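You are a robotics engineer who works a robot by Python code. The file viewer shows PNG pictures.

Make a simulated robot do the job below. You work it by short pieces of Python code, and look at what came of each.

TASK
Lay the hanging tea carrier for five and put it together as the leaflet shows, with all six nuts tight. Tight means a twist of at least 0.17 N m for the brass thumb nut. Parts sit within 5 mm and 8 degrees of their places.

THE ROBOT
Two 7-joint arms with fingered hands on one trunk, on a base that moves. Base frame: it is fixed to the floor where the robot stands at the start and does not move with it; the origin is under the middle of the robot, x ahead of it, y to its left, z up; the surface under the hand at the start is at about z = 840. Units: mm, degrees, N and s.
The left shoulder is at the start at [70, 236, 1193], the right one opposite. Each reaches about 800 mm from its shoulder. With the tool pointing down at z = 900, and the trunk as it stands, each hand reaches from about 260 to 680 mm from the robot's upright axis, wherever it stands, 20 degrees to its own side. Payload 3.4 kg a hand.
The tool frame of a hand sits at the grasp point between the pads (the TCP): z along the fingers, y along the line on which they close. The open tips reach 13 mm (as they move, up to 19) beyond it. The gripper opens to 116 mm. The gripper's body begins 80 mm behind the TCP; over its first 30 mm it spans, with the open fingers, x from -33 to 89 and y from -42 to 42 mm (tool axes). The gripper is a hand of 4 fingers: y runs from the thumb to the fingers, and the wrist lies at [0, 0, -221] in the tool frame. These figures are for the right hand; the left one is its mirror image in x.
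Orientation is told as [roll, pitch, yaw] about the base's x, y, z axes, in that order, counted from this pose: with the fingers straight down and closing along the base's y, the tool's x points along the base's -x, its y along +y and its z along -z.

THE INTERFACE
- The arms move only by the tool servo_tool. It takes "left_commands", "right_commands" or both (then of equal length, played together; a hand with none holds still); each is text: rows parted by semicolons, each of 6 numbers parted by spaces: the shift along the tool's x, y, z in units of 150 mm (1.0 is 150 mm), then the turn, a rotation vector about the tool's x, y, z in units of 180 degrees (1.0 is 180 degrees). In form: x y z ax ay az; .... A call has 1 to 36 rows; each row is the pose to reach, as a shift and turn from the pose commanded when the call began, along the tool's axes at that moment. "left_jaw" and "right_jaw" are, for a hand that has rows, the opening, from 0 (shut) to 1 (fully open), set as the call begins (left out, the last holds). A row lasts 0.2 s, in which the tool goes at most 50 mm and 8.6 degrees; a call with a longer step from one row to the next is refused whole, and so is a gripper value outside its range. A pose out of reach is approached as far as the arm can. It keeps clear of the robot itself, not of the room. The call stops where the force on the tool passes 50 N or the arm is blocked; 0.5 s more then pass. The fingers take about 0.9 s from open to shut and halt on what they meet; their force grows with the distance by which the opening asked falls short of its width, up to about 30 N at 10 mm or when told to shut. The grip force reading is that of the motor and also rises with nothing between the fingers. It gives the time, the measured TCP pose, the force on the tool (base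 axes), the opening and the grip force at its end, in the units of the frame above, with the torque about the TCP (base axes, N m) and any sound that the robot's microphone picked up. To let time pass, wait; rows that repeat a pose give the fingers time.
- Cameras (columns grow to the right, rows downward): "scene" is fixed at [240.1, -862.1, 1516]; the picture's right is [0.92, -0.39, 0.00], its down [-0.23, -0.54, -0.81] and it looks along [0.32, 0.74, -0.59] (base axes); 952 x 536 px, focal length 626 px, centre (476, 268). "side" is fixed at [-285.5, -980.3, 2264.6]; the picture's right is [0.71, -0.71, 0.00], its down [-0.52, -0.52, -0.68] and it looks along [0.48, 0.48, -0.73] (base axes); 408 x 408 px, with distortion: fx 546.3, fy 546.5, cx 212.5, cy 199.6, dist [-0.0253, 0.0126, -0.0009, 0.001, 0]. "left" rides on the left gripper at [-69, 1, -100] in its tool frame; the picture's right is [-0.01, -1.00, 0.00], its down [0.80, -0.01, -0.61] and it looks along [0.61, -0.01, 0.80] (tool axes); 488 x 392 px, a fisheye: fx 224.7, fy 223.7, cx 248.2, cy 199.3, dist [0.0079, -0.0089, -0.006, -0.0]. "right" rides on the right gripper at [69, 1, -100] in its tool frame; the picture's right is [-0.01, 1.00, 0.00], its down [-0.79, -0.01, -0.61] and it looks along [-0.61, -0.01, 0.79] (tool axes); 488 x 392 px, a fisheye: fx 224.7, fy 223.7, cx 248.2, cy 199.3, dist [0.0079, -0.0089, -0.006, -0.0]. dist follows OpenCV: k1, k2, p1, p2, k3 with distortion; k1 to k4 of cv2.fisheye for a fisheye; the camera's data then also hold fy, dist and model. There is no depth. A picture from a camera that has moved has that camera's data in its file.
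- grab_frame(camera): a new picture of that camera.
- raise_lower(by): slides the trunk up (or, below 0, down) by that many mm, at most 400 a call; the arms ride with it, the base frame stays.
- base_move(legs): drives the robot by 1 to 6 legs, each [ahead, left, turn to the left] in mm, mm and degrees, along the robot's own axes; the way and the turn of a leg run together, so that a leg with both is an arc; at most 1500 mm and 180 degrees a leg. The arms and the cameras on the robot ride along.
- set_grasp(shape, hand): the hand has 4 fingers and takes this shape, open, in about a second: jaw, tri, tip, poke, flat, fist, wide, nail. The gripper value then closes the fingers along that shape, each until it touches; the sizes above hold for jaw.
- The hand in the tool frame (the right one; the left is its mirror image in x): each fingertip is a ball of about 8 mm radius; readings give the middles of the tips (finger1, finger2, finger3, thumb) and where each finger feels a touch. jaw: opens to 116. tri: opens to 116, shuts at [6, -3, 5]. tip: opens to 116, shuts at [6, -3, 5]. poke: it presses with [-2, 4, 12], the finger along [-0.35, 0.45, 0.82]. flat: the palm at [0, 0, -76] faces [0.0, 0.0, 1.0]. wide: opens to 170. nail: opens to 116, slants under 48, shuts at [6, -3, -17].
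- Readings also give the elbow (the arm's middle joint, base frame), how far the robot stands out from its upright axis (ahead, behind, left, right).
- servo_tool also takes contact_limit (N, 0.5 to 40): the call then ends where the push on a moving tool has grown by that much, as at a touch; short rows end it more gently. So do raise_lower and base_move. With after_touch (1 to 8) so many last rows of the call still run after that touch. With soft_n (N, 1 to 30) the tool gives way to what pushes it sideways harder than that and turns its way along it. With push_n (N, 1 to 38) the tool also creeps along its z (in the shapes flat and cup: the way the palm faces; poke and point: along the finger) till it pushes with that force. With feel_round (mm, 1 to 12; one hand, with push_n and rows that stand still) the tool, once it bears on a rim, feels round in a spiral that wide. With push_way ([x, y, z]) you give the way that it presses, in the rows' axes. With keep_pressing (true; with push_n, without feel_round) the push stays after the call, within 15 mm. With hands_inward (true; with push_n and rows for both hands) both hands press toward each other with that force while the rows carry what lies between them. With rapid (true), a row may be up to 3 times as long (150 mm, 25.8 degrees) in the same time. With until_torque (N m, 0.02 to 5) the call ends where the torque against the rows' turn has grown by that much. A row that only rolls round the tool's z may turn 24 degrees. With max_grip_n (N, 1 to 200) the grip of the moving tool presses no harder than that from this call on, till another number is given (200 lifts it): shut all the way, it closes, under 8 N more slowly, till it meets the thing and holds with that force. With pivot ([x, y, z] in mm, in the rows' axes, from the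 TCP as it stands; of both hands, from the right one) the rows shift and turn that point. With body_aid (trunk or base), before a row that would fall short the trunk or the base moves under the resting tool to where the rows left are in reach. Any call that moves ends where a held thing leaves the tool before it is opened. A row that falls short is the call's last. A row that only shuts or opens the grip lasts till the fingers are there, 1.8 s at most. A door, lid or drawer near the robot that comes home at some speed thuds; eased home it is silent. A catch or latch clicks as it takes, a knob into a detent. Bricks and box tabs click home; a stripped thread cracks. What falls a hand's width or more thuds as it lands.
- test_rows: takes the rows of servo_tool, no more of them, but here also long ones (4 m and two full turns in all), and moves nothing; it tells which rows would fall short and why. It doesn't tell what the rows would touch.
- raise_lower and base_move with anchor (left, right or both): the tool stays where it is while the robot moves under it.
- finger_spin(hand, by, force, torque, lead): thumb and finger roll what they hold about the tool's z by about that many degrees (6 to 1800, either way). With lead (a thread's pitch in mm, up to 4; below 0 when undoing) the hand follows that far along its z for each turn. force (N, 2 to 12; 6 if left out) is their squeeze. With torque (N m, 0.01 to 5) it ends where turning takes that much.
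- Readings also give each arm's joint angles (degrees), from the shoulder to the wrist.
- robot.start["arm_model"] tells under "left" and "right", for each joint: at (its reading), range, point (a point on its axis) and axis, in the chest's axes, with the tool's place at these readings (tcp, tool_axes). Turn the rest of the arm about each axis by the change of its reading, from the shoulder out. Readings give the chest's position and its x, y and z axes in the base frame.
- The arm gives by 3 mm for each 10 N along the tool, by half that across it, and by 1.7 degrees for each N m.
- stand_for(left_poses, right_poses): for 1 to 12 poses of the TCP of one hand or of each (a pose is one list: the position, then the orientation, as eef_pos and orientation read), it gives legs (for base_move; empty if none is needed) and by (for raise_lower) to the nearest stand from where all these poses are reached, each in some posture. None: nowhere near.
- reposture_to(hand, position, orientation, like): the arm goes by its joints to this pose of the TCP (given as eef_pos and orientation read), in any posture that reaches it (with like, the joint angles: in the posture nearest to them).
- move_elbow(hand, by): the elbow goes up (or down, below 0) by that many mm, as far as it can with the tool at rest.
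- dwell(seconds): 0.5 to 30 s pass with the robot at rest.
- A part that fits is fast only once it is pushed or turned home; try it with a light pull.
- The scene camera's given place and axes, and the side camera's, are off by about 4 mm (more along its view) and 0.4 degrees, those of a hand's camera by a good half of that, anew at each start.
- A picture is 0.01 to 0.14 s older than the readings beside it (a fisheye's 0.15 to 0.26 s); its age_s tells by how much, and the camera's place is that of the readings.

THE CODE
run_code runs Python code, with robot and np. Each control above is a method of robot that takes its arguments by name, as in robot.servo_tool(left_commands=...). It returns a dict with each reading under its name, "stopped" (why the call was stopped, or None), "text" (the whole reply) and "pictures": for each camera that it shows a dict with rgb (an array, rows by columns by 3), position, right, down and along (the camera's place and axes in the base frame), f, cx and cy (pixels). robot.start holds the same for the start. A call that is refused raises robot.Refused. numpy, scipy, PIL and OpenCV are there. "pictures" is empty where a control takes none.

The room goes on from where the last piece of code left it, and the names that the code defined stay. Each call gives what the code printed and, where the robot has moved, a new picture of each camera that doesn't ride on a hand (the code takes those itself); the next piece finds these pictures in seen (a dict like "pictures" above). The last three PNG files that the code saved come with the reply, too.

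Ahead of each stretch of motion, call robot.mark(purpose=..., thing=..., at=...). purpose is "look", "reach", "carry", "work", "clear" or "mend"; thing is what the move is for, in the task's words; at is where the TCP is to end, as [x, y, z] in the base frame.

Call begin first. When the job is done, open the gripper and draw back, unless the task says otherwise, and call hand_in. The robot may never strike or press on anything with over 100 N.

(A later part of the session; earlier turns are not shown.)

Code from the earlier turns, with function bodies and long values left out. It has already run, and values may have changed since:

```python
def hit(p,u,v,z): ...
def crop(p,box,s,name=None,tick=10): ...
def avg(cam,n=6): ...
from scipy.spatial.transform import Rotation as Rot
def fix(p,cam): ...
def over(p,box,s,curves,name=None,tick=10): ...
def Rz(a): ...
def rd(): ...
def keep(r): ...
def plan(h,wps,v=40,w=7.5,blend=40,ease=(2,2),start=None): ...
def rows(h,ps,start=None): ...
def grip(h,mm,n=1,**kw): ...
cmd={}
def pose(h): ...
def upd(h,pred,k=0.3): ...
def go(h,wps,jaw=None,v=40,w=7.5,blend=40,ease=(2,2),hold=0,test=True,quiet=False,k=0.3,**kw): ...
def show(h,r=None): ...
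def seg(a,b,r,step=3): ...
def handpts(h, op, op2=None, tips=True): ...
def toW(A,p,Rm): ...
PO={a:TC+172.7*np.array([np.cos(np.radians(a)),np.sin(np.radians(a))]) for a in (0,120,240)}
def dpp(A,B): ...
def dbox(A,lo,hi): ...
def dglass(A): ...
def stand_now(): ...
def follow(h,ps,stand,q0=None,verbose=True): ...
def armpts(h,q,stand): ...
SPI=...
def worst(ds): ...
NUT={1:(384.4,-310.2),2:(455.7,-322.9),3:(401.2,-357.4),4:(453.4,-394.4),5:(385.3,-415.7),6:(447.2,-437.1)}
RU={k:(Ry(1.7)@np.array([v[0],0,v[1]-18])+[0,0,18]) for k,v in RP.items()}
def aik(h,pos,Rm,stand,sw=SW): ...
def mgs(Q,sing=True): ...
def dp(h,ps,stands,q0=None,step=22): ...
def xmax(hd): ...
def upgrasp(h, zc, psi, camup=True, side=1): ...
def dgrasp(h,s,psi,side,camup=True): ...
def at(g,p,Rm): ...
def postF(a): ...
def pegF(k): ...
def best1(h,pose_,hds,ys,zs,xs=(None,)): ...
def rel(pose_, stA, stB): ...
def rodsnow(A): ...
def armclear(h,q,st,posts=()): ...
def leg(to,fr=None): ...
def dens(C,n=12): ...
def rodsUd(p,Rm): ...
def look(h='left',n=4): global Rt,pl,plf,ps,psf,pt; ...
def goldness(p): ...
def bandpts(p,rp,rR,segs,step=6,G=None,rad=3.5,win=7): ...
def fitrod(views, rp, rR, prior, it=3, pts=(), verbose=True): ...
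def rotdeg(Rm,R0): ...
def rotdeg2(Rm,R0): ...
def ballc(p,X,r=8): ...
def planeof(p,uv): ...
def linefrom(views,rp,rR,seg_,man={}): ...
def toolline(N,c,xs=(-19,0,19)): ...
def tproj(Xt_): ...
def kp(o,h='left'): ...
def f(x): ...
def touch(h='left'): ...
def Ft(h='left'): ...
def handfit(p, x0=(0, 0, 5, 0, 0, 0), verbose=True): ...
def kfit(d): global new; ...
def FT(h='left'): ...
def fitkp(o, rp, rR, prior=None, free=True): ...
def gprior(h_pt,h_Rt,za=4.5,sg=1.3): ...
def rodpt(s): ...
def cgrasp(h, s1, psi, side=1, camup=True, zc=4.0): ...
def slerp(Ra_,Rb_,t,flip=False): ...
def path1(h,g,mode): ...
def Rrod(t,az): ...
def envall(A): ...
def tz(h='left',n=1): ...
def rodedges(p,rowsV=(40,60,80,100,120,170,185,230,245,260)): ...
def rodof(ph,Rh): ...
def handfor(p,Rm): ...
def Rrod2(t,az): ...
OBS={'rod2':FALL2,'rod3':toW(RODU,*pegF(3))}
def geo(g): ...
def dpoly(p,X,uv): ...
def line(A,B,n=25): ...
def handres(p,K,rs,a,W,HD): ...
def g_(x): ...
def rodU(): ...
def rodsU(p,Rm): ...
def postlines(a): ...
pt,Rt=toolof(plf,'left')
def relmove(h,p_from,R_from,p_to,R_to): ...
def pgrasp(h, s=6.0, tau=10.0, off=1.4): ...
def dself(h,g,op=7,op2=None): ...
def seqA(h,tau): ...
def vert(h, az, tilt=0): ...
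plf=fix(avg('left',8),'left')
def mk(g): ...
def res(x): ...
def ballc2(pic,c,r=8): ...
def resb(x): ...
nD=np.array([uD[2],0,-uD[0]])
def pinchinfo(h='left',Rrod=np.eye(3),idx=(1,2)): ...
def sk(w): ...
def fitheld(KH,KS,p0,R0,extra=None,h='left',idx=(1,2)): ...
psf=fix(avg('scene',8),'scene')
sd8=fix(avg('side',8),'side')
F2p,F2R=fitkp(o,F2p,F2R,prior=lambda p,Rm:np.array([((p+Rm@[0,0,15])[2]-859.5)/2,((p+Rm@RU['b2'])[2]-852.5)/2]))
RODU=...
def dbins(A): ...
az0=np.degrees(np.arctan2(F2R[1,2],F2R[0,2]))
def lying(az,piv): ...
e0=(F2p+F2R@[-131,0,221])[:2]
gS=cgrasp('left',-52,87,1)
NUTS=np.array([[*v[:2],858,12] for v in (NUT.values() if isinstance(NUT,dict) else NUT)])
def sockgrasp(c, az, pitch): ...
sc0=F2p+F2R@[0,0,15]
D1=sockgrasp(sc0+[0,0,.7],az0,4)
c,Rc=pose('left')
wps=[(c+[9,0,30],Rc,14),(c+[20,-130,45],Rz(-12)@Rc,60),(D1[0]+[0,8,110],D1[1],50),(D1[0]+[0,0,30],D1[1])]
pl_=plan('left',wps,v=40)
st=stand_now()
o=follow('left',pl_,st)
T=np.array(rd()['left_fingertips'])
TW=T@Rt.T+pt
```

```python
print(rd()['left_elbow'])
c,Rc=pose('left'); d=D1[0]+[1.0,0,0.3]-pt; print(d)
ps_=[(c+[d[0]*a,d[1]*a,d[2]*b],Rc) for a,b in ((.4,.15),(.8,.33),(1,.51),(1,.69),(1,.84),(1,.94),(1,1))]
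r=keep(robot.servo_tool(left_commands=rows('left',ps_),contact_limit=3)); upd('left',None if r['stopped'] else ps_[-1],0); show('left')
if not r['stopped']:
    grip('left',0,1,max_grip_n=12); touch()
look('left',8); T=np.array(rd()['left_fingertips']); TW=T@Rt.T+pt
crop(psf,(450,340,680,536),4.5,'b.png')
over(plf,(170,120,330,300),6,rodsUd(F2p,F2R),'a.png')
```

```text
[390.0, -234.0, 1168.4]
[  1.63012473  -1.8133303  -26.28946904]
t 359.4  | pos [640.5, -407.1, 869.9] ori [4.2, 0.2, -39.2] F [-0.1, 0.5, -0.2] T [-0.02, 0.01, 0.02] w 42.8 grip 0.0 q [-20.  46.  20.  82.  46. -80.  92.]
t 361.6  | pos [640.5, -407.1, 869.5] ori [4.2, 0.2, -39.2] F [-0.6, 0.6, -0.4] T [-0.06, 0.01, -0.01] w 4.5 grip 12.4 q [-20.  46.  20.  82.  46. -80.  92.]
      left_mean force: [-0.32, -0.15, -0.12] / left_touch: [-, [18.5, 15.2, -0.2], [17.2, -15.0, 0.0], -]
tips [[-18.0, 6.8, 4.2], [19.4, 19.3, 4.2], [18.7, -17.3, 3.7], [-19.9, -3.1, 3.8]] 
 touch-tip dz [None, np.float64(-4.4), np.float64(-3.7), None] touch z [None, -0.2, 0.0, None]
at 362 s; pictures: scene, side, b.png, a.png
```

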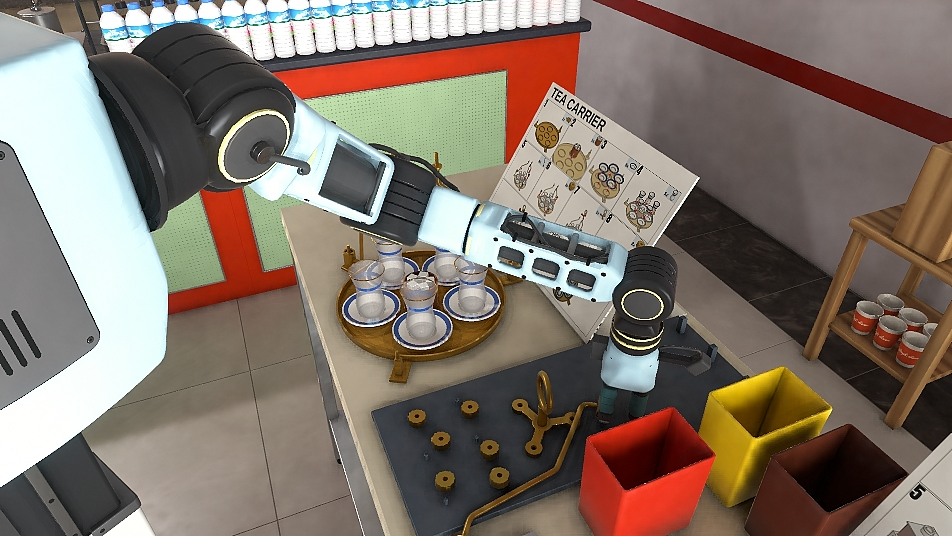

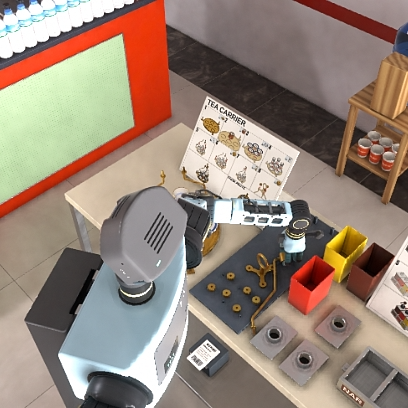

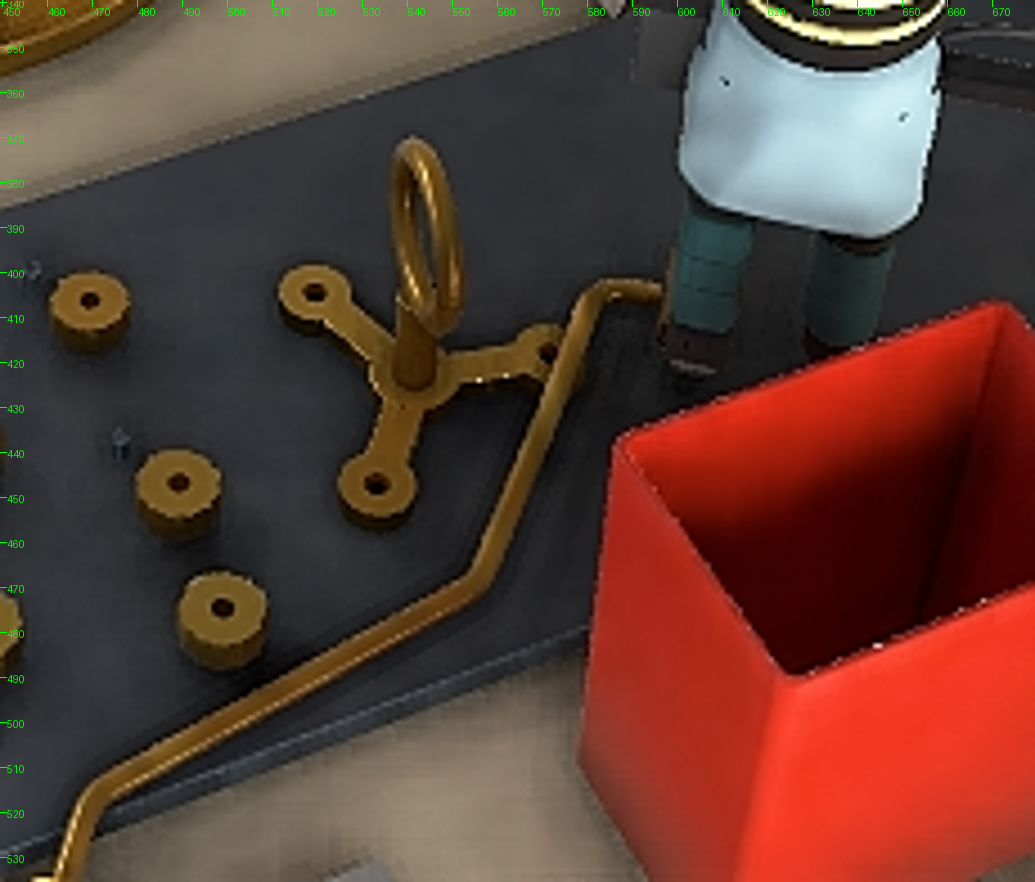

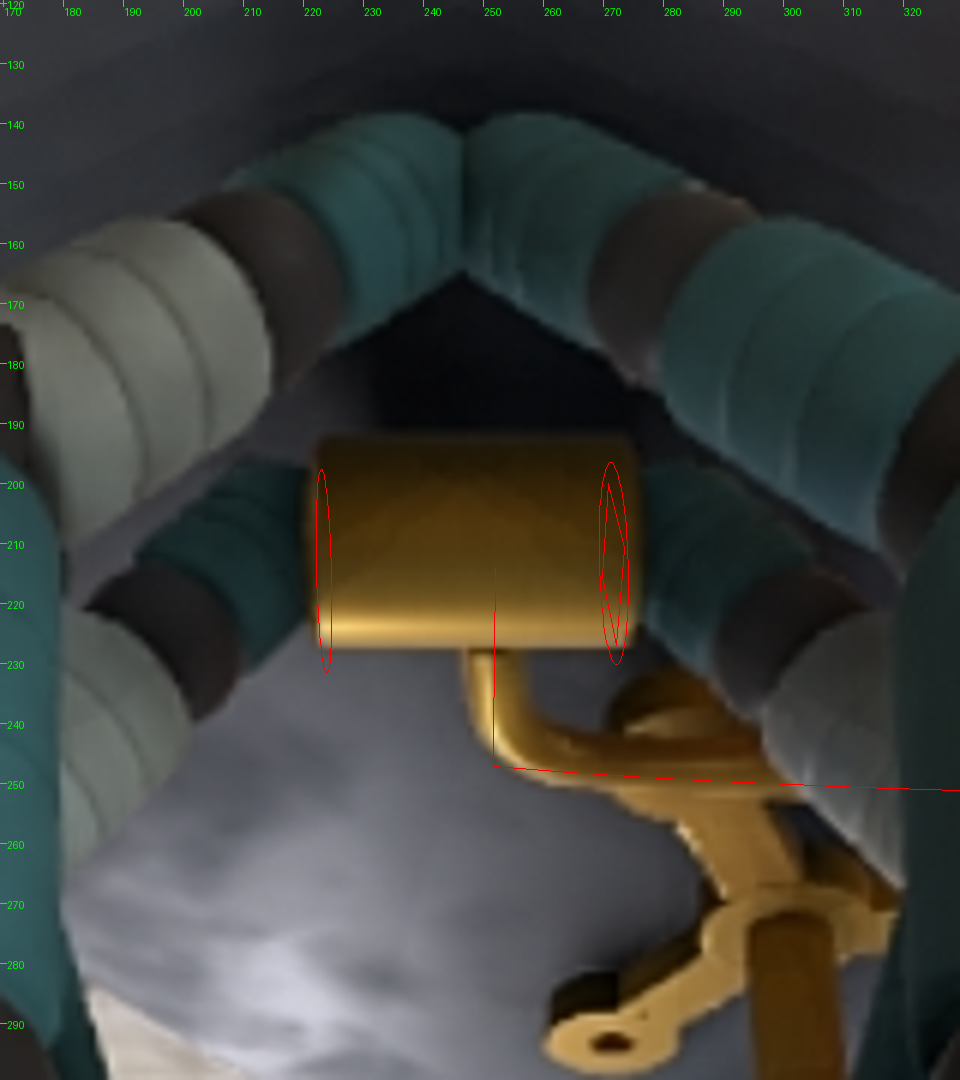

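```python
c,Rc=pose('left'); pin=c+Rc@[19.2,0,4]; E=np.array([*e0,pin[2]])
ax=np.array([-np.sin(np.radians(az0)),np.cos(np.radians(az0)),0])
def dragp(dx,rot,dz,dp):
    Rm=Rz(rot)@Rot.from_rotvec(np.radians(dp)*ax).as_matrix()@Rc
    return E+[dx,0,dz]+Rz(rot)@(pin-E)-Rm@[19.2,0,4],Rm
wps=[(*dragp(2,0,9,0),6),(*dragp(55,0,9,-1),25),(*dragp(92,5,9,-2.5),20),(*dragp(112,13,7,-4),6),dragp(113,13,-1.5,-4)]
pl_=plan('left',wps,v=14,ease=(3,3)); o=follow('left',pl_,stand_now(),verbose=False)
OBS.pop('rod2'); print(len(pl_),worst([envall(toW(handpts('left',4,24),p_,R_)) for p_,R_ in pl_]),o[-1][0].round(),min(dpp(armpts('left',q,st),np.vstack([OBS['rod1'],OBS['rod3']])) for q,e in o))
robot.mark(purpose='mend',thing='fallen second rod: pull it clear of the top piece and the bin',at=[float(v) for v in wps[-1][0]])
go('left',wps,v=14,ease=(3,3),hold=2,k=0); touch()
look('left',8)
crop(psf,(450,300,720,536),4,'b.png'); crop(plf,(130,100,400,330),4,'a.png')
```

```text
13 {'leaf': 28, 'glass': 232, 'bins': 12, 'table': 12, 'spider': 25, 'rod3': 240, 'rod1': 374} [  7.  53.  15.  40.  49. -75.  77.] 173.6242833680711
t 365.4  | pos [732.5, -352.2, 866.7] ori [0.3, 0.1, -26.1] F [0.1, -0.2, -0.8] T [-0.01, 0.0, -0.01] w 4.4 grip 12.1 q [  6.  52.  15.  41.  49. -75.  77.]
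      left_mean force: [0.06, -0.13, -1.01] / left_touch: [-, [18.0, 15.2, -0.2], [18.6, -15.0, 0.6], -]
tips [[-18.0, 6.8, 4.2], [19.4, 19.3, 4.2], [18.7, -17.3, 3.7], [-19.9, -3.1, 3.8]] 
 touch-tip dz [None, np.float64(-4.4), np.float64(-3.1), None] touch z [None, -0.2, 0.6, None]
at 365 s; pictures: scene, side, b.png, a.png
```

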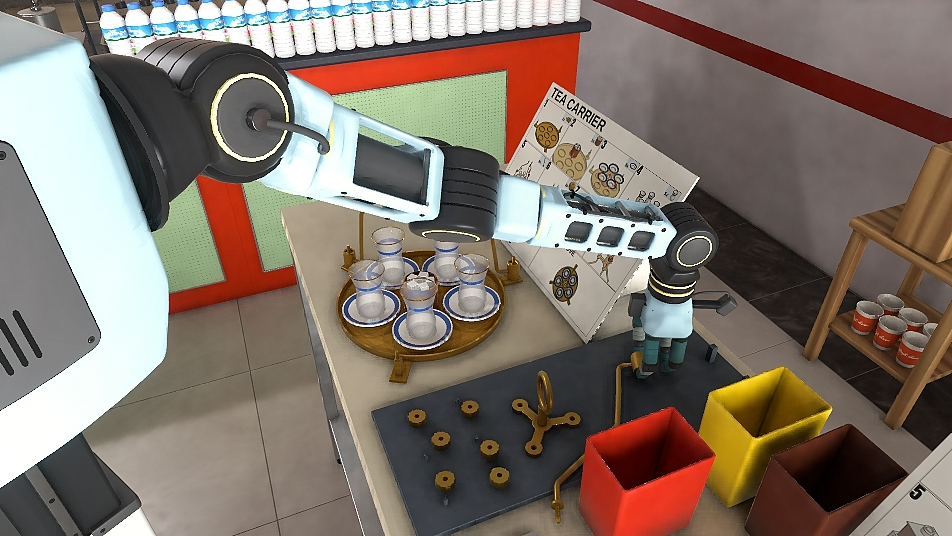

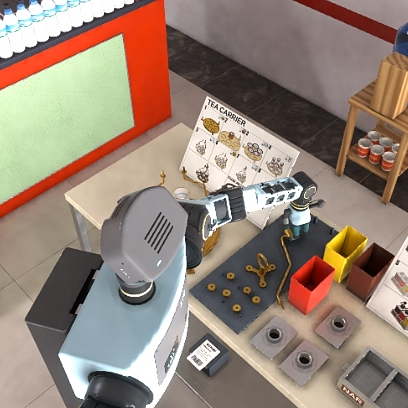

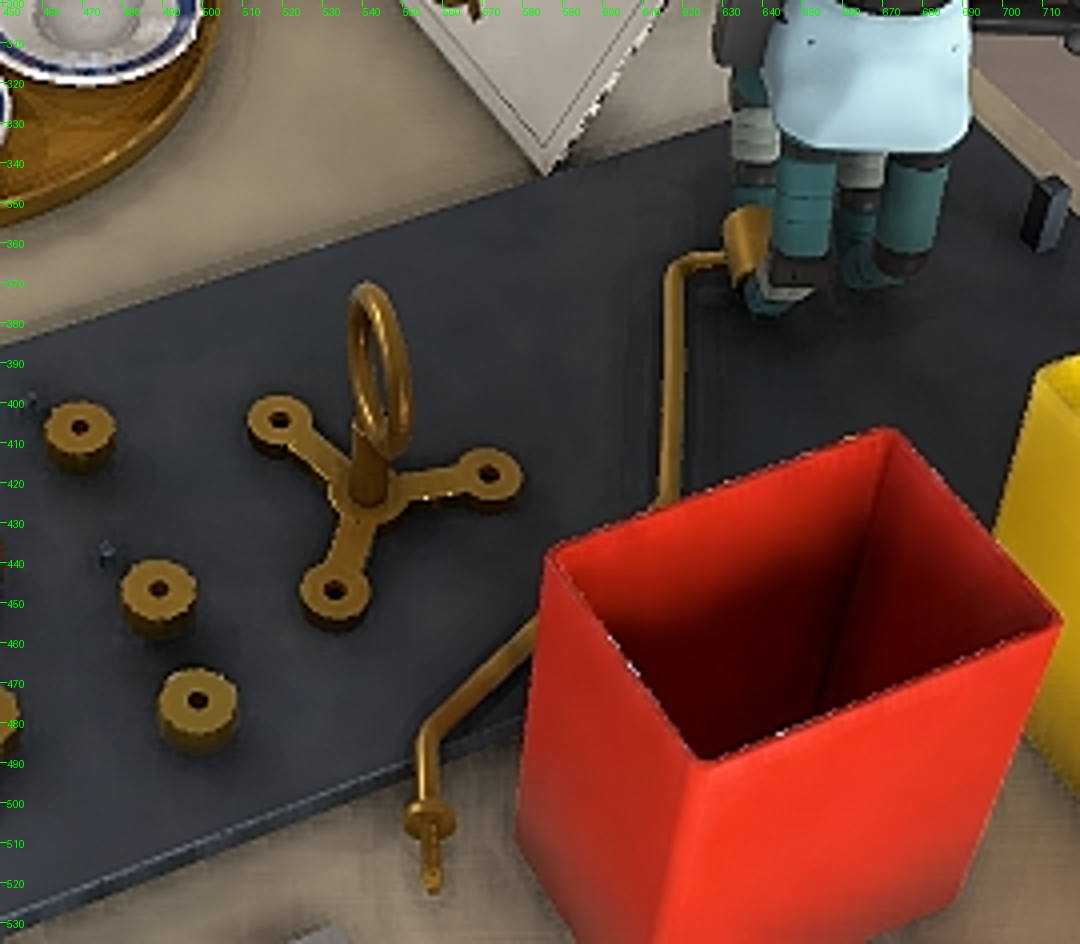

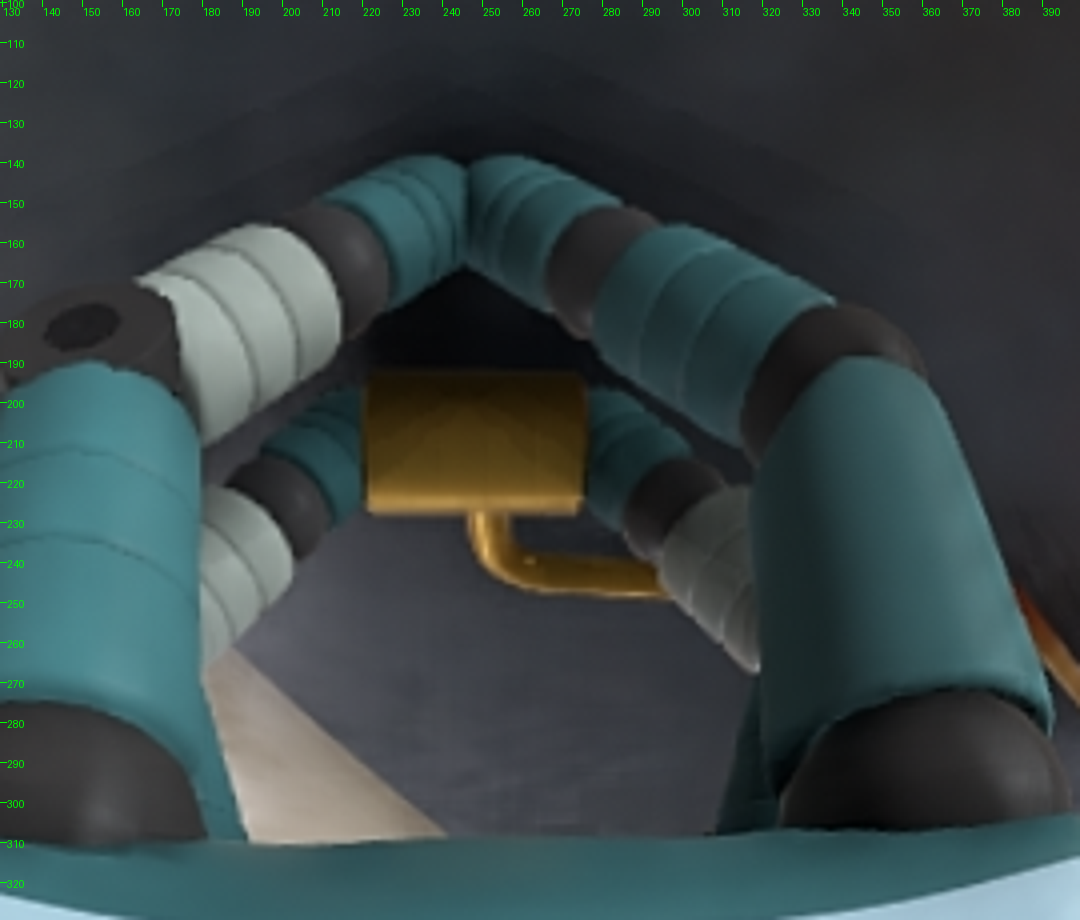

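```python
RU['sock']=np.array([0,0,31.])
o=[(psf,RU[k],*v,sg) for k,v,sg in (('low',(617.8,364.7),1),('b2',(556.5,483),.8),('col',(557,504),.6),('tip',(557.8,521.5),.8))]
L0=lying(az0+13,e0+[113,0]); pinw=pt+Rt@[19.2,0,4]
L2=fitkp(o,*L0,prior=lambda p,Rm:np.r_[(p+Rm@[0,0,16]-pinw)/2,((p+Rm@RU['b2'])[2]-852.5)/2]); print(L2[0],L2[1].round(3)); 
for k in RU: print(k,(L2[0]+L2[1]@RU[k]).round(1))
az2=np.degrees(np.arctan2(L2[1][1,2],L2[1][0,2])); L2=lying(az2,(L2[0]+L2[1]@[-131,0,221])[:2])
gS=cgrasp('left',-52,88,1); G2=at(gS,*L2); print(G2[0],envall(toW(handpts('left',17),*G2)))
st=stand_now(); PC=np.array([*PO[240],844.])
def pgrasp2(h,s=4.5,tau=25.,off=.8):
    # camera-side pair on the diagonal, camera on the inner side, back of the hand leaning outward by tau
    Rm=vert(h,180,tau); return rodpt(s)-off*nD-Rm@[-19.3*(1 if h=='left' else -1),0,4.8],Rm
for tau in (15,25,35): print(tau,dself('left',pgrasp2('left',tau=tau)))
def upath(g,outw,mid,n=24):
    P0=at(g,*L2); P1=at(g,PC+[0,0,75],Rz(outw)); a0=az2-8; a1=outw-90-8+360*0
    out=[P0,(P0[0]+[0,0,60],P0[1])]
    Rv=Rz(outw-90-az2)@P0[1]; dR=Rot.from_matrix(P1[1]@Rv.T).as_rotvec()
    for t in np.linspace(0,1,n):
        Rm=Rot.from_rotvec(Rz((outw-90-az2)*(min(1,t/.75)-1))@dR*max(0,(t-.4)/.6)).as_matrix()@Rz((outw-90-az2)*min(1,t/.75))@P0[1]
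        p=(1-t)**2*(P0[0]+[0,0,130])+2*t*(1-t)*np.array(mid)+t*t*P1[0]; out.append((p,Rm))
    return out+[at(g,PC+[0,0,40],Rz(outw)),at(g,PC,Rz(outw))]
for z in (1380,1410,1430):
    s_=(*st[:3],z)
    for outw,mid in ((150,(560,-380,1040)),(60,(520,-340,1040))):
        m,Q=dp('left',upath(gS,outw,mid),s_,step=25); print(z,outw,round(m),None if Q is None else Q[[0,12,-1]].round().tolist())
    for nm,g,angs in (('p2',pgrasp2('left',tau=20),np.arange(150,241,10)),('p1',pgrasp('left',4.5,0),np.arange(60,-121,-10)),('psi0',cgrasp('left',-50,0,1),np.arange(150,241,10))):
        m,Q=dp('left',[at(g,PC,Rz(angs[0]))]+[at(g,PC+[0,0,52],Rz(a)) for a in angs]+[at(g,PC,Rz(angs[-1]))],s_,step=25); print('   ',nm,round(m),None if Q is None else Q[[0,-1]].round().tolist())
```

```text
res [ 0.8  0.3 -1.  -0.7  0.2  0.9  0.5 -0.5 -0.6  0.5  0.1 -0.1]
[ 720.54058254 -329.65472996  862.71123147] [[ 0.901 -0.051 -0.43 ]
 [-0.43   0.003 -0.903]
 [ 0.047  0.999 -0.019]]
sock [ 707.2 -357.6  862.1]
low [ 687.3 -333.2  861. ]
b1 [ 625.3 -424.2  858.1]
b2 [ 510.2 -466.7  852.3]
col [ 497.3 -493.7  851.7]
tip [ 488.2 -512.8  851.3]
bot [ 720.5 -329.7  862.7]
arm [ 713.  -345.5  862.4]
[ 643.85955662 -396.83157046  861.36486416] {'leaf': np.float64(108.6623014396445), 'glass': np.float64(221.44518405862237), 'bins': np.float64(16.11739686773643), 'table': np.float64(3.9237381968722502), 'spider': np.float64(18.784494924156697), 'rod3': np.float64(279.89161908478985), 'rod1': np.float64(360.2358236165589)}
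15 20.0
25 22.0
35 23.9
1380 150 -1 [[-8.0, 75.0, -33.0, 70.0, -94.0, 46.0, -169.0], [-27.0, 136.0, -53.0, 119.0, 7.0, 6.0, -123.0], [46.0, 41.0, -143.0, 90.0, 71.0, -105.0, -70.0]]
1380 60 0 [[-7.0, 29.0, 34.0, 70.0, 28.0, -81.0, -13.0], [-22.0, 7.0, 62.0, 123.0, 29.0, -113.0, 29.0], [-3.0, -14.0, 140.0, 67.0, 89.0, -115.0, -42.0]]
    p2 1 [[164.0, 69.0, 80.0, 128.0, -63.0, -50.0, -95.0], [165.0, 65.0, 92.0, 135.0, -5.0, -37.0, -53.0]]
    p1 0 [[-45.0, -23.0, 70.0, 135.0, 35.0, -96.0, 147.0], [-61.0, -8.0, 67.0, 124.0, 51.0, -86.0, -26.0]]
    psi0 -5 [[-59.0, 50.0, -44.0, 78.0, -91.0, -99.0, -99.0], [-51.0, 28.0, -9.0, 101.0, -33.0, -115.0, -122.0]]
1410 150 -8 [[2.0, 70.0, -43.0, 62.0, -92.0, 44.0, -172.0], [-33.0, 131.0, -49.0, 116.0, 14.0, 3.0, -131.0], [-33.0, 16.0, -10.0, 80.0, -51.0, -115.0, -137.0]]
1410 60 -1 [[-2.0, 27.0, 35.0, 62.0, 23.0, -77.0, -17.0], [-22.0, 5.0, 60.0, 120.0, 27.0, -108.0, 27.0], [-6.0, -10.0, 139.0, 55.0, 85.0, -114.0, -50.0]]
    p2 6 [[-16.0, 105.0, -98.0, 123.0, -60.0, -49.0, -97.0], [-2.0, 108.0, -98.0, 130.0, 0.0, -39.0, -61.0]]
    p1 6 [[-0.0, 113.0, -101.0, 130.0, 148.0, 20.0, 146.0], [-26.0, 112.0, -87.0, 120.0, 109.0, 24.0, 11.0]]
    psi0 2 [[-51.0, 46.0, -49.0, 68.0, -90.0, -99.0, -96.0], [-47.0, 19.0, -5.0, 92.0, -42.0, -108.0, -125.0]]
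1430 150 -4 [[12.0, 68.0, -58.0, 56.0, -86.0, 40.0, -176.0], [52.0, 112.0, -102.0, 114.0, -104.0, 39.0, -44.0], [23.0, 42.0, -114.0, 73.0, -130.0, 112.0, 97.0]]
1430 60 -1 [[1.0, 25.0, 38.0, 56.0, 19.0, -73.0, -20.0], [-14.0, -0.0, 63.0, 117.0, 18.0, -107.0, 19.0], [-10.0, -7.0, 138.0, 44.0, 83.0, -113.0, -56.0]]
    p2 9 [[-16.0, 101.0, -97.0, 120.0, -58.0, -49.0, -98.0], [-1.0, 104.0, -99.0, 126.0, 1.0, -39.0, -62.0]]
    p1 8 [[2.0, 109.0, -102.0, 127.0, 150.0, 20.0, 144.0], [-14.0, 108.0, -95.0, 117.0, 113.0, 20.0, 4.0]]
    psi0 6 [[-46.0, 42.0, -52.0, 61.0, -89.0, -98.0, -93.0], [-44.0, 15.0, -3.0, 86.0, -46.0, -104.0, -125.0]]
at 365 s; pictures: none, as the robot has not moved
```

```python
import time
def mbest(h,P,st_,low=True):
    Q=aik(h,*P,st_)
    if Q is None: return -99
    m=mgs(Q)
    if low: m[Q[:,1]>85]-=50
    return m.max()
t0=time.time(); res=[]
for h,hds in (('left',(0,-15,-30,-45,-60,-75)),('right',(0,15,30,45,60,75))):
    g=cgrasp(h,-52,88,1); Gp=at(g,*L2)
    for outw in (150,60):
        Pk=[at(g,PC,Rz(outw)),at(g,PC+[0,0,55],Rz(outw))]
        for hd in hds:
            for dx in (0,-60,-120):
                for y in range(-850,-100,75):
                    for z in (1200,1270,1340,1410):
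                        s_=(xmax(hd)+dx,y,hd,z); m=mbest(h,Gp,s_)
                        if m<8: continue
                        m=min(m,mbest(h,Pk[0],s_),mbest(h,Pk[1],s_))
                        if m>8: res.append((round(m),h,outw,np.round(s_).tolist()))
res.sort(key=lambda a:-a[0]); print(time.time()-t0)
for h in('left','right'):
    for ow in (150,60):
        for r in [r for r in res if r[1]==h and r[2]==ow][:7]: print(r)
```

```text
2.8507285118103027
(27, 'left', 150, [-6.0, -550.0, -30.0, 1340.0])
(24, 'left', 150, [-12.0, -550.0, -45.0, 1410.0])
(23, 'left', 150, [-6.0, -625.0, -30.0, 1340.0])
(22, 'left', 150, [10.0, -700.0, -15.0, 1270.0])
(22, 'left', 150, [10.0, -550.0, -15.0, 1270.0])
(22, 'left', 150, [-6.0, -700.0, -30.0, 1340.0])
(21, 'left', 150, [-72.0, -475.0, -45.0, 1270.0])
(29, 'left', 60, [10.0, -700.0, -15.0, 1270.0])
(28, 'left', 60, [10.0, -700.0, -15.0, 1200.0])
(26, 'left', 60, [37.0, -700.0, 0.0, 1200.0])
(26, 'left', 60, [37.0, -625.0, 0.0, 1200.0])
(24, 'left', 60, [10.0, -775.0, -15.0, 1200.0])
(23, 'left', 60, [10.0, -625.0, -15.0, 1270.0])
(23, 'left', 60, [-6.0, -700.0, -30.0, 1200.0])
(41, 'right', 150, [10.0, -625.0, 75.0, 1340.0])
(40, 'right', 150, [-6.0, -400.0, 60.0, 1410.0])
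(40, 'right', 150, [10.0, -550.0, 75.0, 1410.0])
(39, 'right', 150, [-6.0, -550.0, 60.0, 1340.0])
(39, 'right', 150, [10.0, -475.0, 75.0, 1410.0])
(37, 'right', 150, [-6.0, -325.0, 60.0, 1410.0])
(36, 'right', 150, [-6.0, -625.0, 60.0, 1270.0])
(13, 'right', 60, [-132.0, -250.0, 45.0, 1200.0])
(12, 'right', 60, [-126.0, -250.0, 60.0, 1200.0])
(12, 'right', 60, [-126.0, -250.0, 60.0, 1270.0])
(11, 'right', 60, [-110.0, -250.0, 75.0, 1270.0])
(10, 'right', 60, [-66.0, -175.0, 30.0, 1200.0])
(10, 'right', 60, [-66.0, -175.0, 30.0, 1270.0])
(9, 'right', 60, [-132.0, -325.0, 45.0, 1200.0])
at 365 s; pictures: none, as the robot has not moved
```

```python
print(NUT)
RT=np.vstack([toW(RODU,*postF(a)) for a in (0,120,240)])
def mclear(h,P,st_,clear=25):
    Q=aik(h,*P,st_)
    if Q is None: return -99
    m=mgs(Q); m[Q[:,1]>85]-=50
    for i in np.argsort(-m)[:12]:
        if m[i]<0: break
        if dpp(armpts(h,Q[i],st_),RT[RT[:,2]>1040])>clear: return m[i]
    return -50
def vp(h,xy,z,az): return np.array([*xy,z]),vert(h,az)
res=[]; t0=time.time()
for h,hds in (('left',(0,-15,-30,-45,-60)),('right',(0,15,30,45,60))):
    for hd in hds:
        for y in range(-700,101,80):
            o={}
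            for nm,xy,z,azs in (('A',PO[0],888,(0,)),('B',PO[120],888,(120,)),('C',PO[240],888,(240,)),('n1',(384,-310),862,(-120,0,120)),('n2',(456,-323),862,(-120,0,120)),('n6',(447,-437),862,(-120,0,120)),('tA',(519,-56),1112,(0,)),('tB',(456,-20),1112,(120,)),('tC',(456,-93),1112,(240,))):
                o[nm]=round(max(mclear(h,vp(h,xy,z,a),(xmax(hd),y,hd,zz)) for zz in (1270,1350,1430) for a in azs))
            res.append((sum(v>8 for v in o.values()),min(o.values()),h,hd,y,o))
res.sort(key=lambda a:(-a[0],-a[1])); print(time.time()-t0)
for h in('left','right'):
    for r in [r for r in res if r[2]==h][:9]: print(r)
```

```text
{1: (384.4, -310.2), 2: (455.7, -322.9), 3: (401.2, -357.4), 4: (453.4, -394.4), 5: (385.3, -415.7), 6: (447.2, -437.1)}
8.86404013633728
(9, 15, 'left', -30, -300, {'A': 32, 'B': 26, 'C': 39, 'n1': 53, 'n2': 55, 'n6': 48, 'tA': 24, 'tB': 18, 'tC': 15})
(9, 15, 'left', -30, -220, {'A': 35, 'B': 27, 'C': 45, 'n1': 50, 'n2': 48, 'n6': 36, 'tA': 23, 'tB': 15, 'tC': 15})
(9, 15, 'left', -60, -380, {'A': 26, 'B': 25, 'C': 17, 'n1': 23, 'n2': 30, 'n6': 45, 'tA': 27, 'tB': 15, 'tC': 22})
(9, 11, 'left', -60, -460, {'A': 17, 'B': 20, 'C': 23, 'n1': 18, 'n2': 25, 'n6': 33, 'tA': 12, 'tB': 11, 'tC': 14})
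(9, 11, 'left', -60, -300, {'A': 30, 'B': 24, 'C': 19, 'n1': 35, 'n2': 39, 'n6': 48, 'tA': 27, 'tB': 21, 'tC': 11})
(9, 9, 'left', -15, -220, {'A': 33, 'B': 42, 'C': 50, 'n1': 40, 'n2': 35, 'n6': 9, 'tA': 32, 'tB': 22, 'tC': 25})
(8, 8, 'left', -45, -140, {'A': 39, 'B': 24, 'C': 44, 'n1': 55, 'n2': 51, 'n6': 43, 'tA': 22, 'tB': 8, 'tC': 10})
(8, 6, 'left', -30, -140, {'A': 41, 'B': 33, 'C': 52, 'n1': 42, 'n2': 37, 'n6': 6, 'tA': 25, 'tB': 16, 'tC': 20})
(8, 4, 'left', -60, -220, {'A': 22, 'B': 17, 'C': 26, 'n1': 41, 'n2': 48, 'n6': 53, 'tA': 19, 'tB': 10, 'tC': 4})
(9, 25, 'right', 15, 20, {'A': 25, 'B': 42, 'C': 42, 'n1': 42, 'n2': 49, 'n6': 42, 'tA': 40, 'tB': 33, 'tC': 26})
(9, 25, 'right', 45, -220, {'A': 25, 'B': 35, 'C': 38, 'n1': 36, 'n2': 40, 'n6': 33, 'tA': 41, 'tB': 41, 'tC': 30})
(9, 25, 'right', 60, -300, {'A': 32, 'B': 34, 'C': 37, 'n1': 32, 'n2': 33, 'n6': 25, 'tA': 32, 'tB': 40, 'tC': 27})
(9, 22, 'right', 15, 100, {'A': 33, 'B': 49, 'C': 42, 'n1': 42, 'n2': 44, 'n6': 41, 'tA': 33, 'tB': 25, 'tC': 22})
(9, 22, 'right', 30, -60, {'A': 36, 'B': 40, 'C': 37, 'n1': 33, 'n2': 42, 'n6': 42, 'tA': 37, 'tB': 31, 'tC': 22})
(9, 19, 'right', 45, -140, {'A': 41, 'B': 45, 'C': 33, 'n1': 26, 'n2': 35, 'n6': 33, 'tA': 27, 'tB': 29, 'tC': 19})
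(9, 16, 'right', 30, -140, {'A': 16, 'B': 29, 'C': 40, 'n1': 41, 'n2': 50, 'n6': 41, 'tA': 41, 'tB': 41, 'tC': 32})
(9, 16, 'right', 30, 20, {'A': 42, 'B': 52, 'C': 33, 'n1': 33, 'n2': 43, 'n6': 39, 'tA': 26, 'tB': 21, 'tC': 16})
(9, 16, 'right', 60, -220, {'A': 37, 'B': 43, 'C': 30, 'n1': 21, 'n2': 28, 'n6': 24, 'tA': 23, 'tB': 26, 'tC': 16})
at 365 s; pictures: none, as the robot has not moved
```

```python
gP=pgrasp('left',4.5,0,0.9)
def upath(g,outw=60,mid=(560,-420,1030),n=20,zh=70):
    P0=at(g,*L2); P1=at(g,PC+[0,0,zh],Rz(outw)); A=outw-90-az2
    out=[P0,(P0[0]+[0,0,50],P0[1])]
    Rv=Rz(A)@P0[1]; dR=Rot.from_matrix(P1[1]@Rv.T).as_rotvec()
    for t in np.linspace(0,1,n):
        a=np.clip((t-.05)/.8,0,1); Rm=Rot.from_rotvec(Rz(A*(a-1))@dR*t).as_matrix()@Rz(A*a)@P0[1]
        p=(1-t)**3*(P0[0]+[0,0,95])+3*t*(1-t)**2*(P0[0]+[-20,10,190])+3*t*t*(1-t)*(P1[0]+[60,-40,40])+t**3*P1[0]; out.append((p,Rm))
    return out+[at(g,PC+[0,0,35],Rz(outw)),at(g,PC,Rz(outw))]
U=upath(gS); hpS,hRS=-gS[1].T@gS[0],gS[1].T
for p_,R_ in U[:14]:
    Rw=toW(RODU,p_+R_@hpS,R_@hRS); print(p_.round(),{k:round(v) for k,v in envall(Rw).items() if v<60},{k:round(v) for k,v in envall(toW(handpts('left',7),p_,R_)).items() if v<60})
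Pk=at(gS,PC,Rz(60)); Pp=at(gP,PC,Rz(60))
back=[(Pk[0]-40*Pk[1][:,2]+[0,0,10],Pk[1]),(Pk[0]-40*Pk[1][:,2]+[20,35,70],slerp(Pk[1],Pp[1],.5)),(Pp[0]+[5,10,45],Pp[1]),Pp]
B=plan('left',back,start=Pk); 
Rk=toW(RODU,PC,Rz(60)); print('regrasp',[round(dpp(toW(handpts('left',17),*b),Rk)) for b in B],[round(dglass(toW(handpts('left',17),*b))) for b in B])
turn=[at(gP,PC+[0,0,52],Rz(a)) for a in np.arange(60,-121,-10)]+[at(gP,PC,Rz(-120))]
print('turn',worst([envall(toW(handpts('left',7),*b)) for b in turn]),worst([envall(toW(RODU,PC+[0,0,52],Rz(a))) for a in np.arange(60,-121,-10)]))
for s_ in [(10,-700,-15,1270),(10,-700,-15,1340),(10,-630,-15,1270),(10,-630,-15,1340),(-6,-700,-30,1270),(-6,-700,-30,1340),(-6,-630,-30,1340),(37,-660,0,1200),(37,-660,0,1270)]:
    m1,Q1=dp('left',U,s_,step=25); m2,Q2=dp('left',U+B+turn,s_,step=25); print(s_,round(m1),round(m2),None if Q2 is None else Q2[[0,len(U)-1,len(U)+len(B)-1,-1]].round().tolist())
```

```text
[ 644. -397.  861.] {'bins': 16, 'table': 1, 'spider': 16} {'bins': 16, 'table': 4, 'spider': 21}
[ 644. -397.  911.] {'leaf': 60, 'bins': 16, 'table': 51, 'spider': 38} {'bins': 44, 'table': 54, 'spider': 26}
[ 644. -397.  956.] {'bins': 16, 'spider': 48} {'bins': 51, 'spider': 55}
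[ 639. -394.  971.] {'bins': 21, 'spider': 58} {}
[ 632. -391.  983.] {'bins': 32} {}
[ 622. -385.  994.] {'bins': 49} {}
[ 611. -379. 1004.] {} {}
[ 597. -372. 1012.] {} {}
[ 582. -363. 1019.] {} {}
[ 566. -354. 1024.] {} {}
[ 548. -344. 1029.] {} {}
[ 530. -334. 1032.] {} {}
[ 511. -324. 1034.] {} {}
[ 492. -313. 1034.] {} {}
regrasp [8, 19, 21, 22, 25, 29, 29, 29, 29, 30, 28, 27, 29, 28, 27, 25, 24, 23, 19, 7, 5] [62, 74, 79, 79, 80, 83, 84, 86, 87, 87, 88, 89, 89, 90, 91, 92, 92, 91, 87, 77, 73]
turn {'leaf': 270, 'glass': 31, 'bins': 260, 'table': 120, 'spider': 174, 'rod3': 107, 'rod1': 107} {'leaf': 283, 'glass': 28, 'bins': 290, 'table': 47, 'spider': 171, 'rod3': 64, 'rod1': 58}
(10, -700, -15, 1270) 22 7 [[54.0, 49.0, -62.0, 52.0, 72.0, -75.0, -20.0], [-30.0, 12.0, 68.0, 74.0, 122.0, -91.0, -23.0], [-55.0, 48.0, 61.0, 115.0, 69.0, -99.0, 153.0], [-50.0, 55.0, 59.0, 100.0, 69.0, -97.0, -36.0]]
(10, -700, -15, 1340) 9 9 [[43.0, 27.0, -11.0, 31.0, 28.0, -75.0, -37.0], [-14.0, 16.0, 80.0, 51.0, 102.0, -103.0, -35.0], [-41.0, 39.0, 48.0, 110.0, 54.0, -97.0, 146.0], [-35.0, 46.0, 47.0, 95.0, 55.0, -96.0, -42.0]]
(10, -630, -15, 1270) 23 3 [[51.0, 42.0, -55.0, 56.0, 63.0, -79.0, -12.0], [-14.0, -6.0, 82.0, 91.0, 102.0, -101.0, -16.0], [-48.0, 46.0, 53.0, 127.0, 65.0, -103.0, 164.0], [-49.0, 53.0, 55.0, 113.0, 69.0, -98.0, -23.0]]
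(10, -630, -15, 1340) 16 9 [[44.0, 27.0, -30.0, 38.0, 40.0, -75.0, -24.0], [-18.0, 0.0, 73.0, 72.0, 106.0, -96.0, -31.0], [-41.0, 38.0, 41.0, 121.0, 52.0, -98.0, 158.0], [-36.0, 43.0, 42.0, 108.0, 54.0, -97.0, -30.0]]
(-6, -700, -30, 1270) 18 3 [[14.0, 61.0, -12.0, 64.0, 62.0, -80.0, -22.0], [-38.0, 11.0, 80.0, 62.0, 130.0, -96.0, -29.0], [-54.0, 27.0, 77.0, 113.0, 62.0, -106.0, 140.0], [-53.0, 36.0, 77.0, 97.0, 61.0, -103.0, -47.0]]
(-6, -700, -30, 1340) 8 4 [[19.0, 41.0, 8.0, 48.0, 35.0, -79.0, -36.0], [-22.0, 23.0, 101.0, 30.0, 97.0, -110.0, -43.0], [-42.0, 20.0, 69.0, 108.0, 47.0, -103.0, 132.0], [-39.0, 30.0, 71.0, 92.0, 48.0, -100.0, -54.0]]
(-6, -630, -30, 1340) 18 10 [[23.0, 49.0, -23.0, 56.0, 55.0, -73.0, -17.0], [-27.0, 2.0, 82.0, 62.0, 117.0, -97.0, -36.0], [-51.0, 21.0, 61.0, 121.0, 52.0, -98.0, 148.0], [-48.0, 28.0, 63.0, 107.0, 54.0, -97.0, -38.0]]
(37, -660, 0, 1200) 20 4 [[98.0, -14.0, 143.0, 50.0, -133.0, -59.0, -55.0], [148.0, 73.0, 127.0, 103.0, -112.0, -87.0, -95.0], [136.0, -14.0, 130.0, 122.0, -123.0, -50.0, 70.0], [146.0, 10.0, 140.0, 108.0, -157.0, -42.0, -87.0]]
(37, -660, 0, 1270) 14 5 [[58.0, 17.0, -47.0, 36.0, 47.0, -81.0, -24.0], [-15.0, 2.0, 62.0, 88.0, 103.0, -95.0, -16.0], [-23.0, 60.0, 26.0, 120.0, 65.0, -103.0, 165.0], [-14.0, 63.0, 20.0, 106.0, 65.0, -101.0, -25.0]]
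at 365 s; pictures: none, as the robot has not moved
```

```python
stB=(2,-665,-20,1290)
c,Rc=pose('left'); H2=(G2[0]+[0,0,122],G2[1])
wps=[(c+[0,0,32],Rc,15),(c+[-45,-12,90],slerp(Rc,H2[1],.4),30),H2]
pl_=plan('left',wps,v=35,w=8); o=follow('left',pl_,stand_now(),verbose=False); print(o[-1][0].round())
print(worst([envall(toW(handpts('left',44),p_,R_)) for p_,R_ in pl_]))
robot.mark(purpose='reach',thing='second rod, at its balance point',at=[float(v) for v in G2[0]])
grip('left',42,1)
go('left',wps,v=35,w=8,k=0)
print(leg(stB[:3]))
r=keep(robot.base_move(legs=[leg(stB[:3])],anchor='left')); cmd.clear(); show('left'); print(rd()['robot x, y, heading'],stand_now())
```

```text
[-38.  56.  39.  96.  63. -89.  10.]
{'leaf': 23, 'glass': 228, 'bins': 60, 'table': 24, 'spider': 62, 'rod3': 239, 'rod1': 353}
t 366.5  | pos [732.1, -352.1, 867.0] ori [0.3, 0.2, -26.0] F [0.1, -0.3, -0.2] T [0.02, 0.01, 0.01] w 42.5 grip 0.0 q [  6.  52.  15.  41.  49. -75.  77.]
      left_mean force: [0.15, 0.07, -0.52]
t 370.8  | pos [644.7, -397.7, 983.2] ori [0.9, 0.8, -124.5] F [0.4, 1.1, 0.8] T [0.0, -0.04, -0.02] w 42.4 grip 0.1 q [-39.  57.  40.  95.  64. -87.  10.]
[158.04082535856762, -170.08634159538315, 40.0]
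t 376.9  | pos [643.2, -391.1, 981.7] ori [0.9, 0.6, -123.6] F [-0.4, -0.1, -0.4] T [-0.02, 0.04, -0.02] w 42.4 grip 0.1 q [ 37.  50. -26.  67.  54. -92. -16.]
[5.2, -669.0, -19.1] (6.800000000000001, -668.2, -19.1, 1343.5)
at 377 s; pictures: scene, side
```

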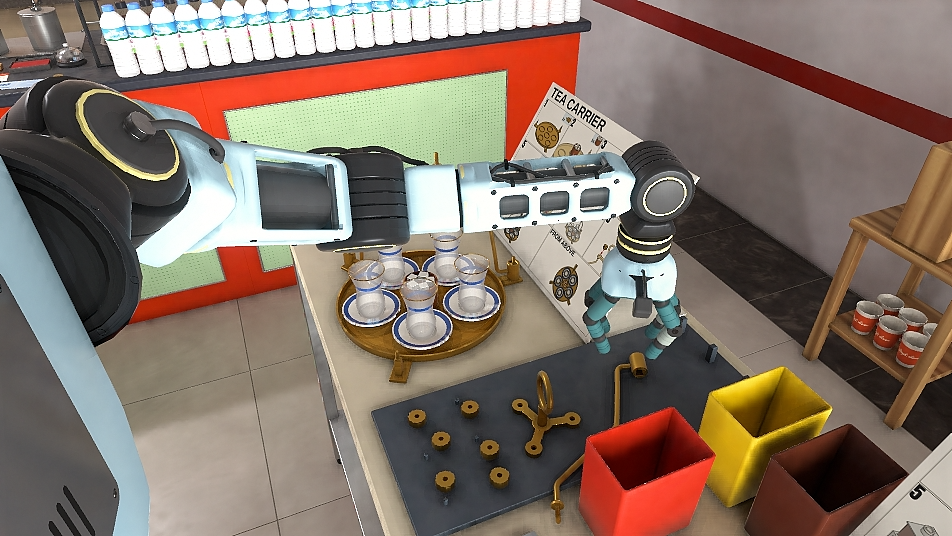

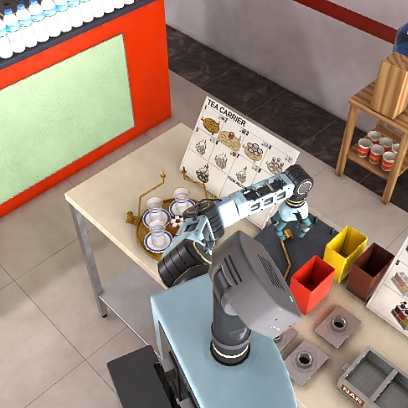

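```python
psf=fix(avg('scene',8),'scene')
r=keep(robot.raise_lower(by=-52.)); cmd.clear(); show('left')
go('left',[(G2[0]+[0,0,22],G2[1])],jaw=17,v=20,ease=(1,2),hold=3,k=0)
look('left',8); T=np.array(rd()['left_fingertips']); TW=T@Rt.T+pt; print(pt,T)
over(psf,(540,340,680,536),5,rodsUd(*L2)+[ballc2(psf,t) for t in TW],'b.png')
over(plf,(120,10,380,330),3.5,rodsUd(*L2)+[ballc2(plf,t) for t in TW],'a.png')
```

```text
t 378.1  | pos [643.4, -391.3, 930.1] ori [0.9, 0.7, -123.6] F [-0.6, -0.1, -0.5] T [0.02, -0.01, 0.01] w 42.4 grip 0.0 q [ 36.  50. -26.  68.  54. -92. -16.]
t 379.5  | pos [643.9, -395.7, 884.2] ori [0.8, 0.7, -124.1] F [-0.7, -1.0, 0.3] T [-0.01, 0.01, 0.02] w 17.5 grip 0.0 q [ 36.  46. -28.  61.  52. -85. -18.]
      left_mean force: [0.03, 0.19, -0.62]
[ 643.38503859 -395.0570435   883.40313124] [[-19.1  15.9   3.7]
 [ 18.8  16.4   4.6]
 [ 19.  -15.9   3.9]
 [-18.7 -16.1   2.9]]
at 380 s; pictures: scene, side, b.png, a.png
```

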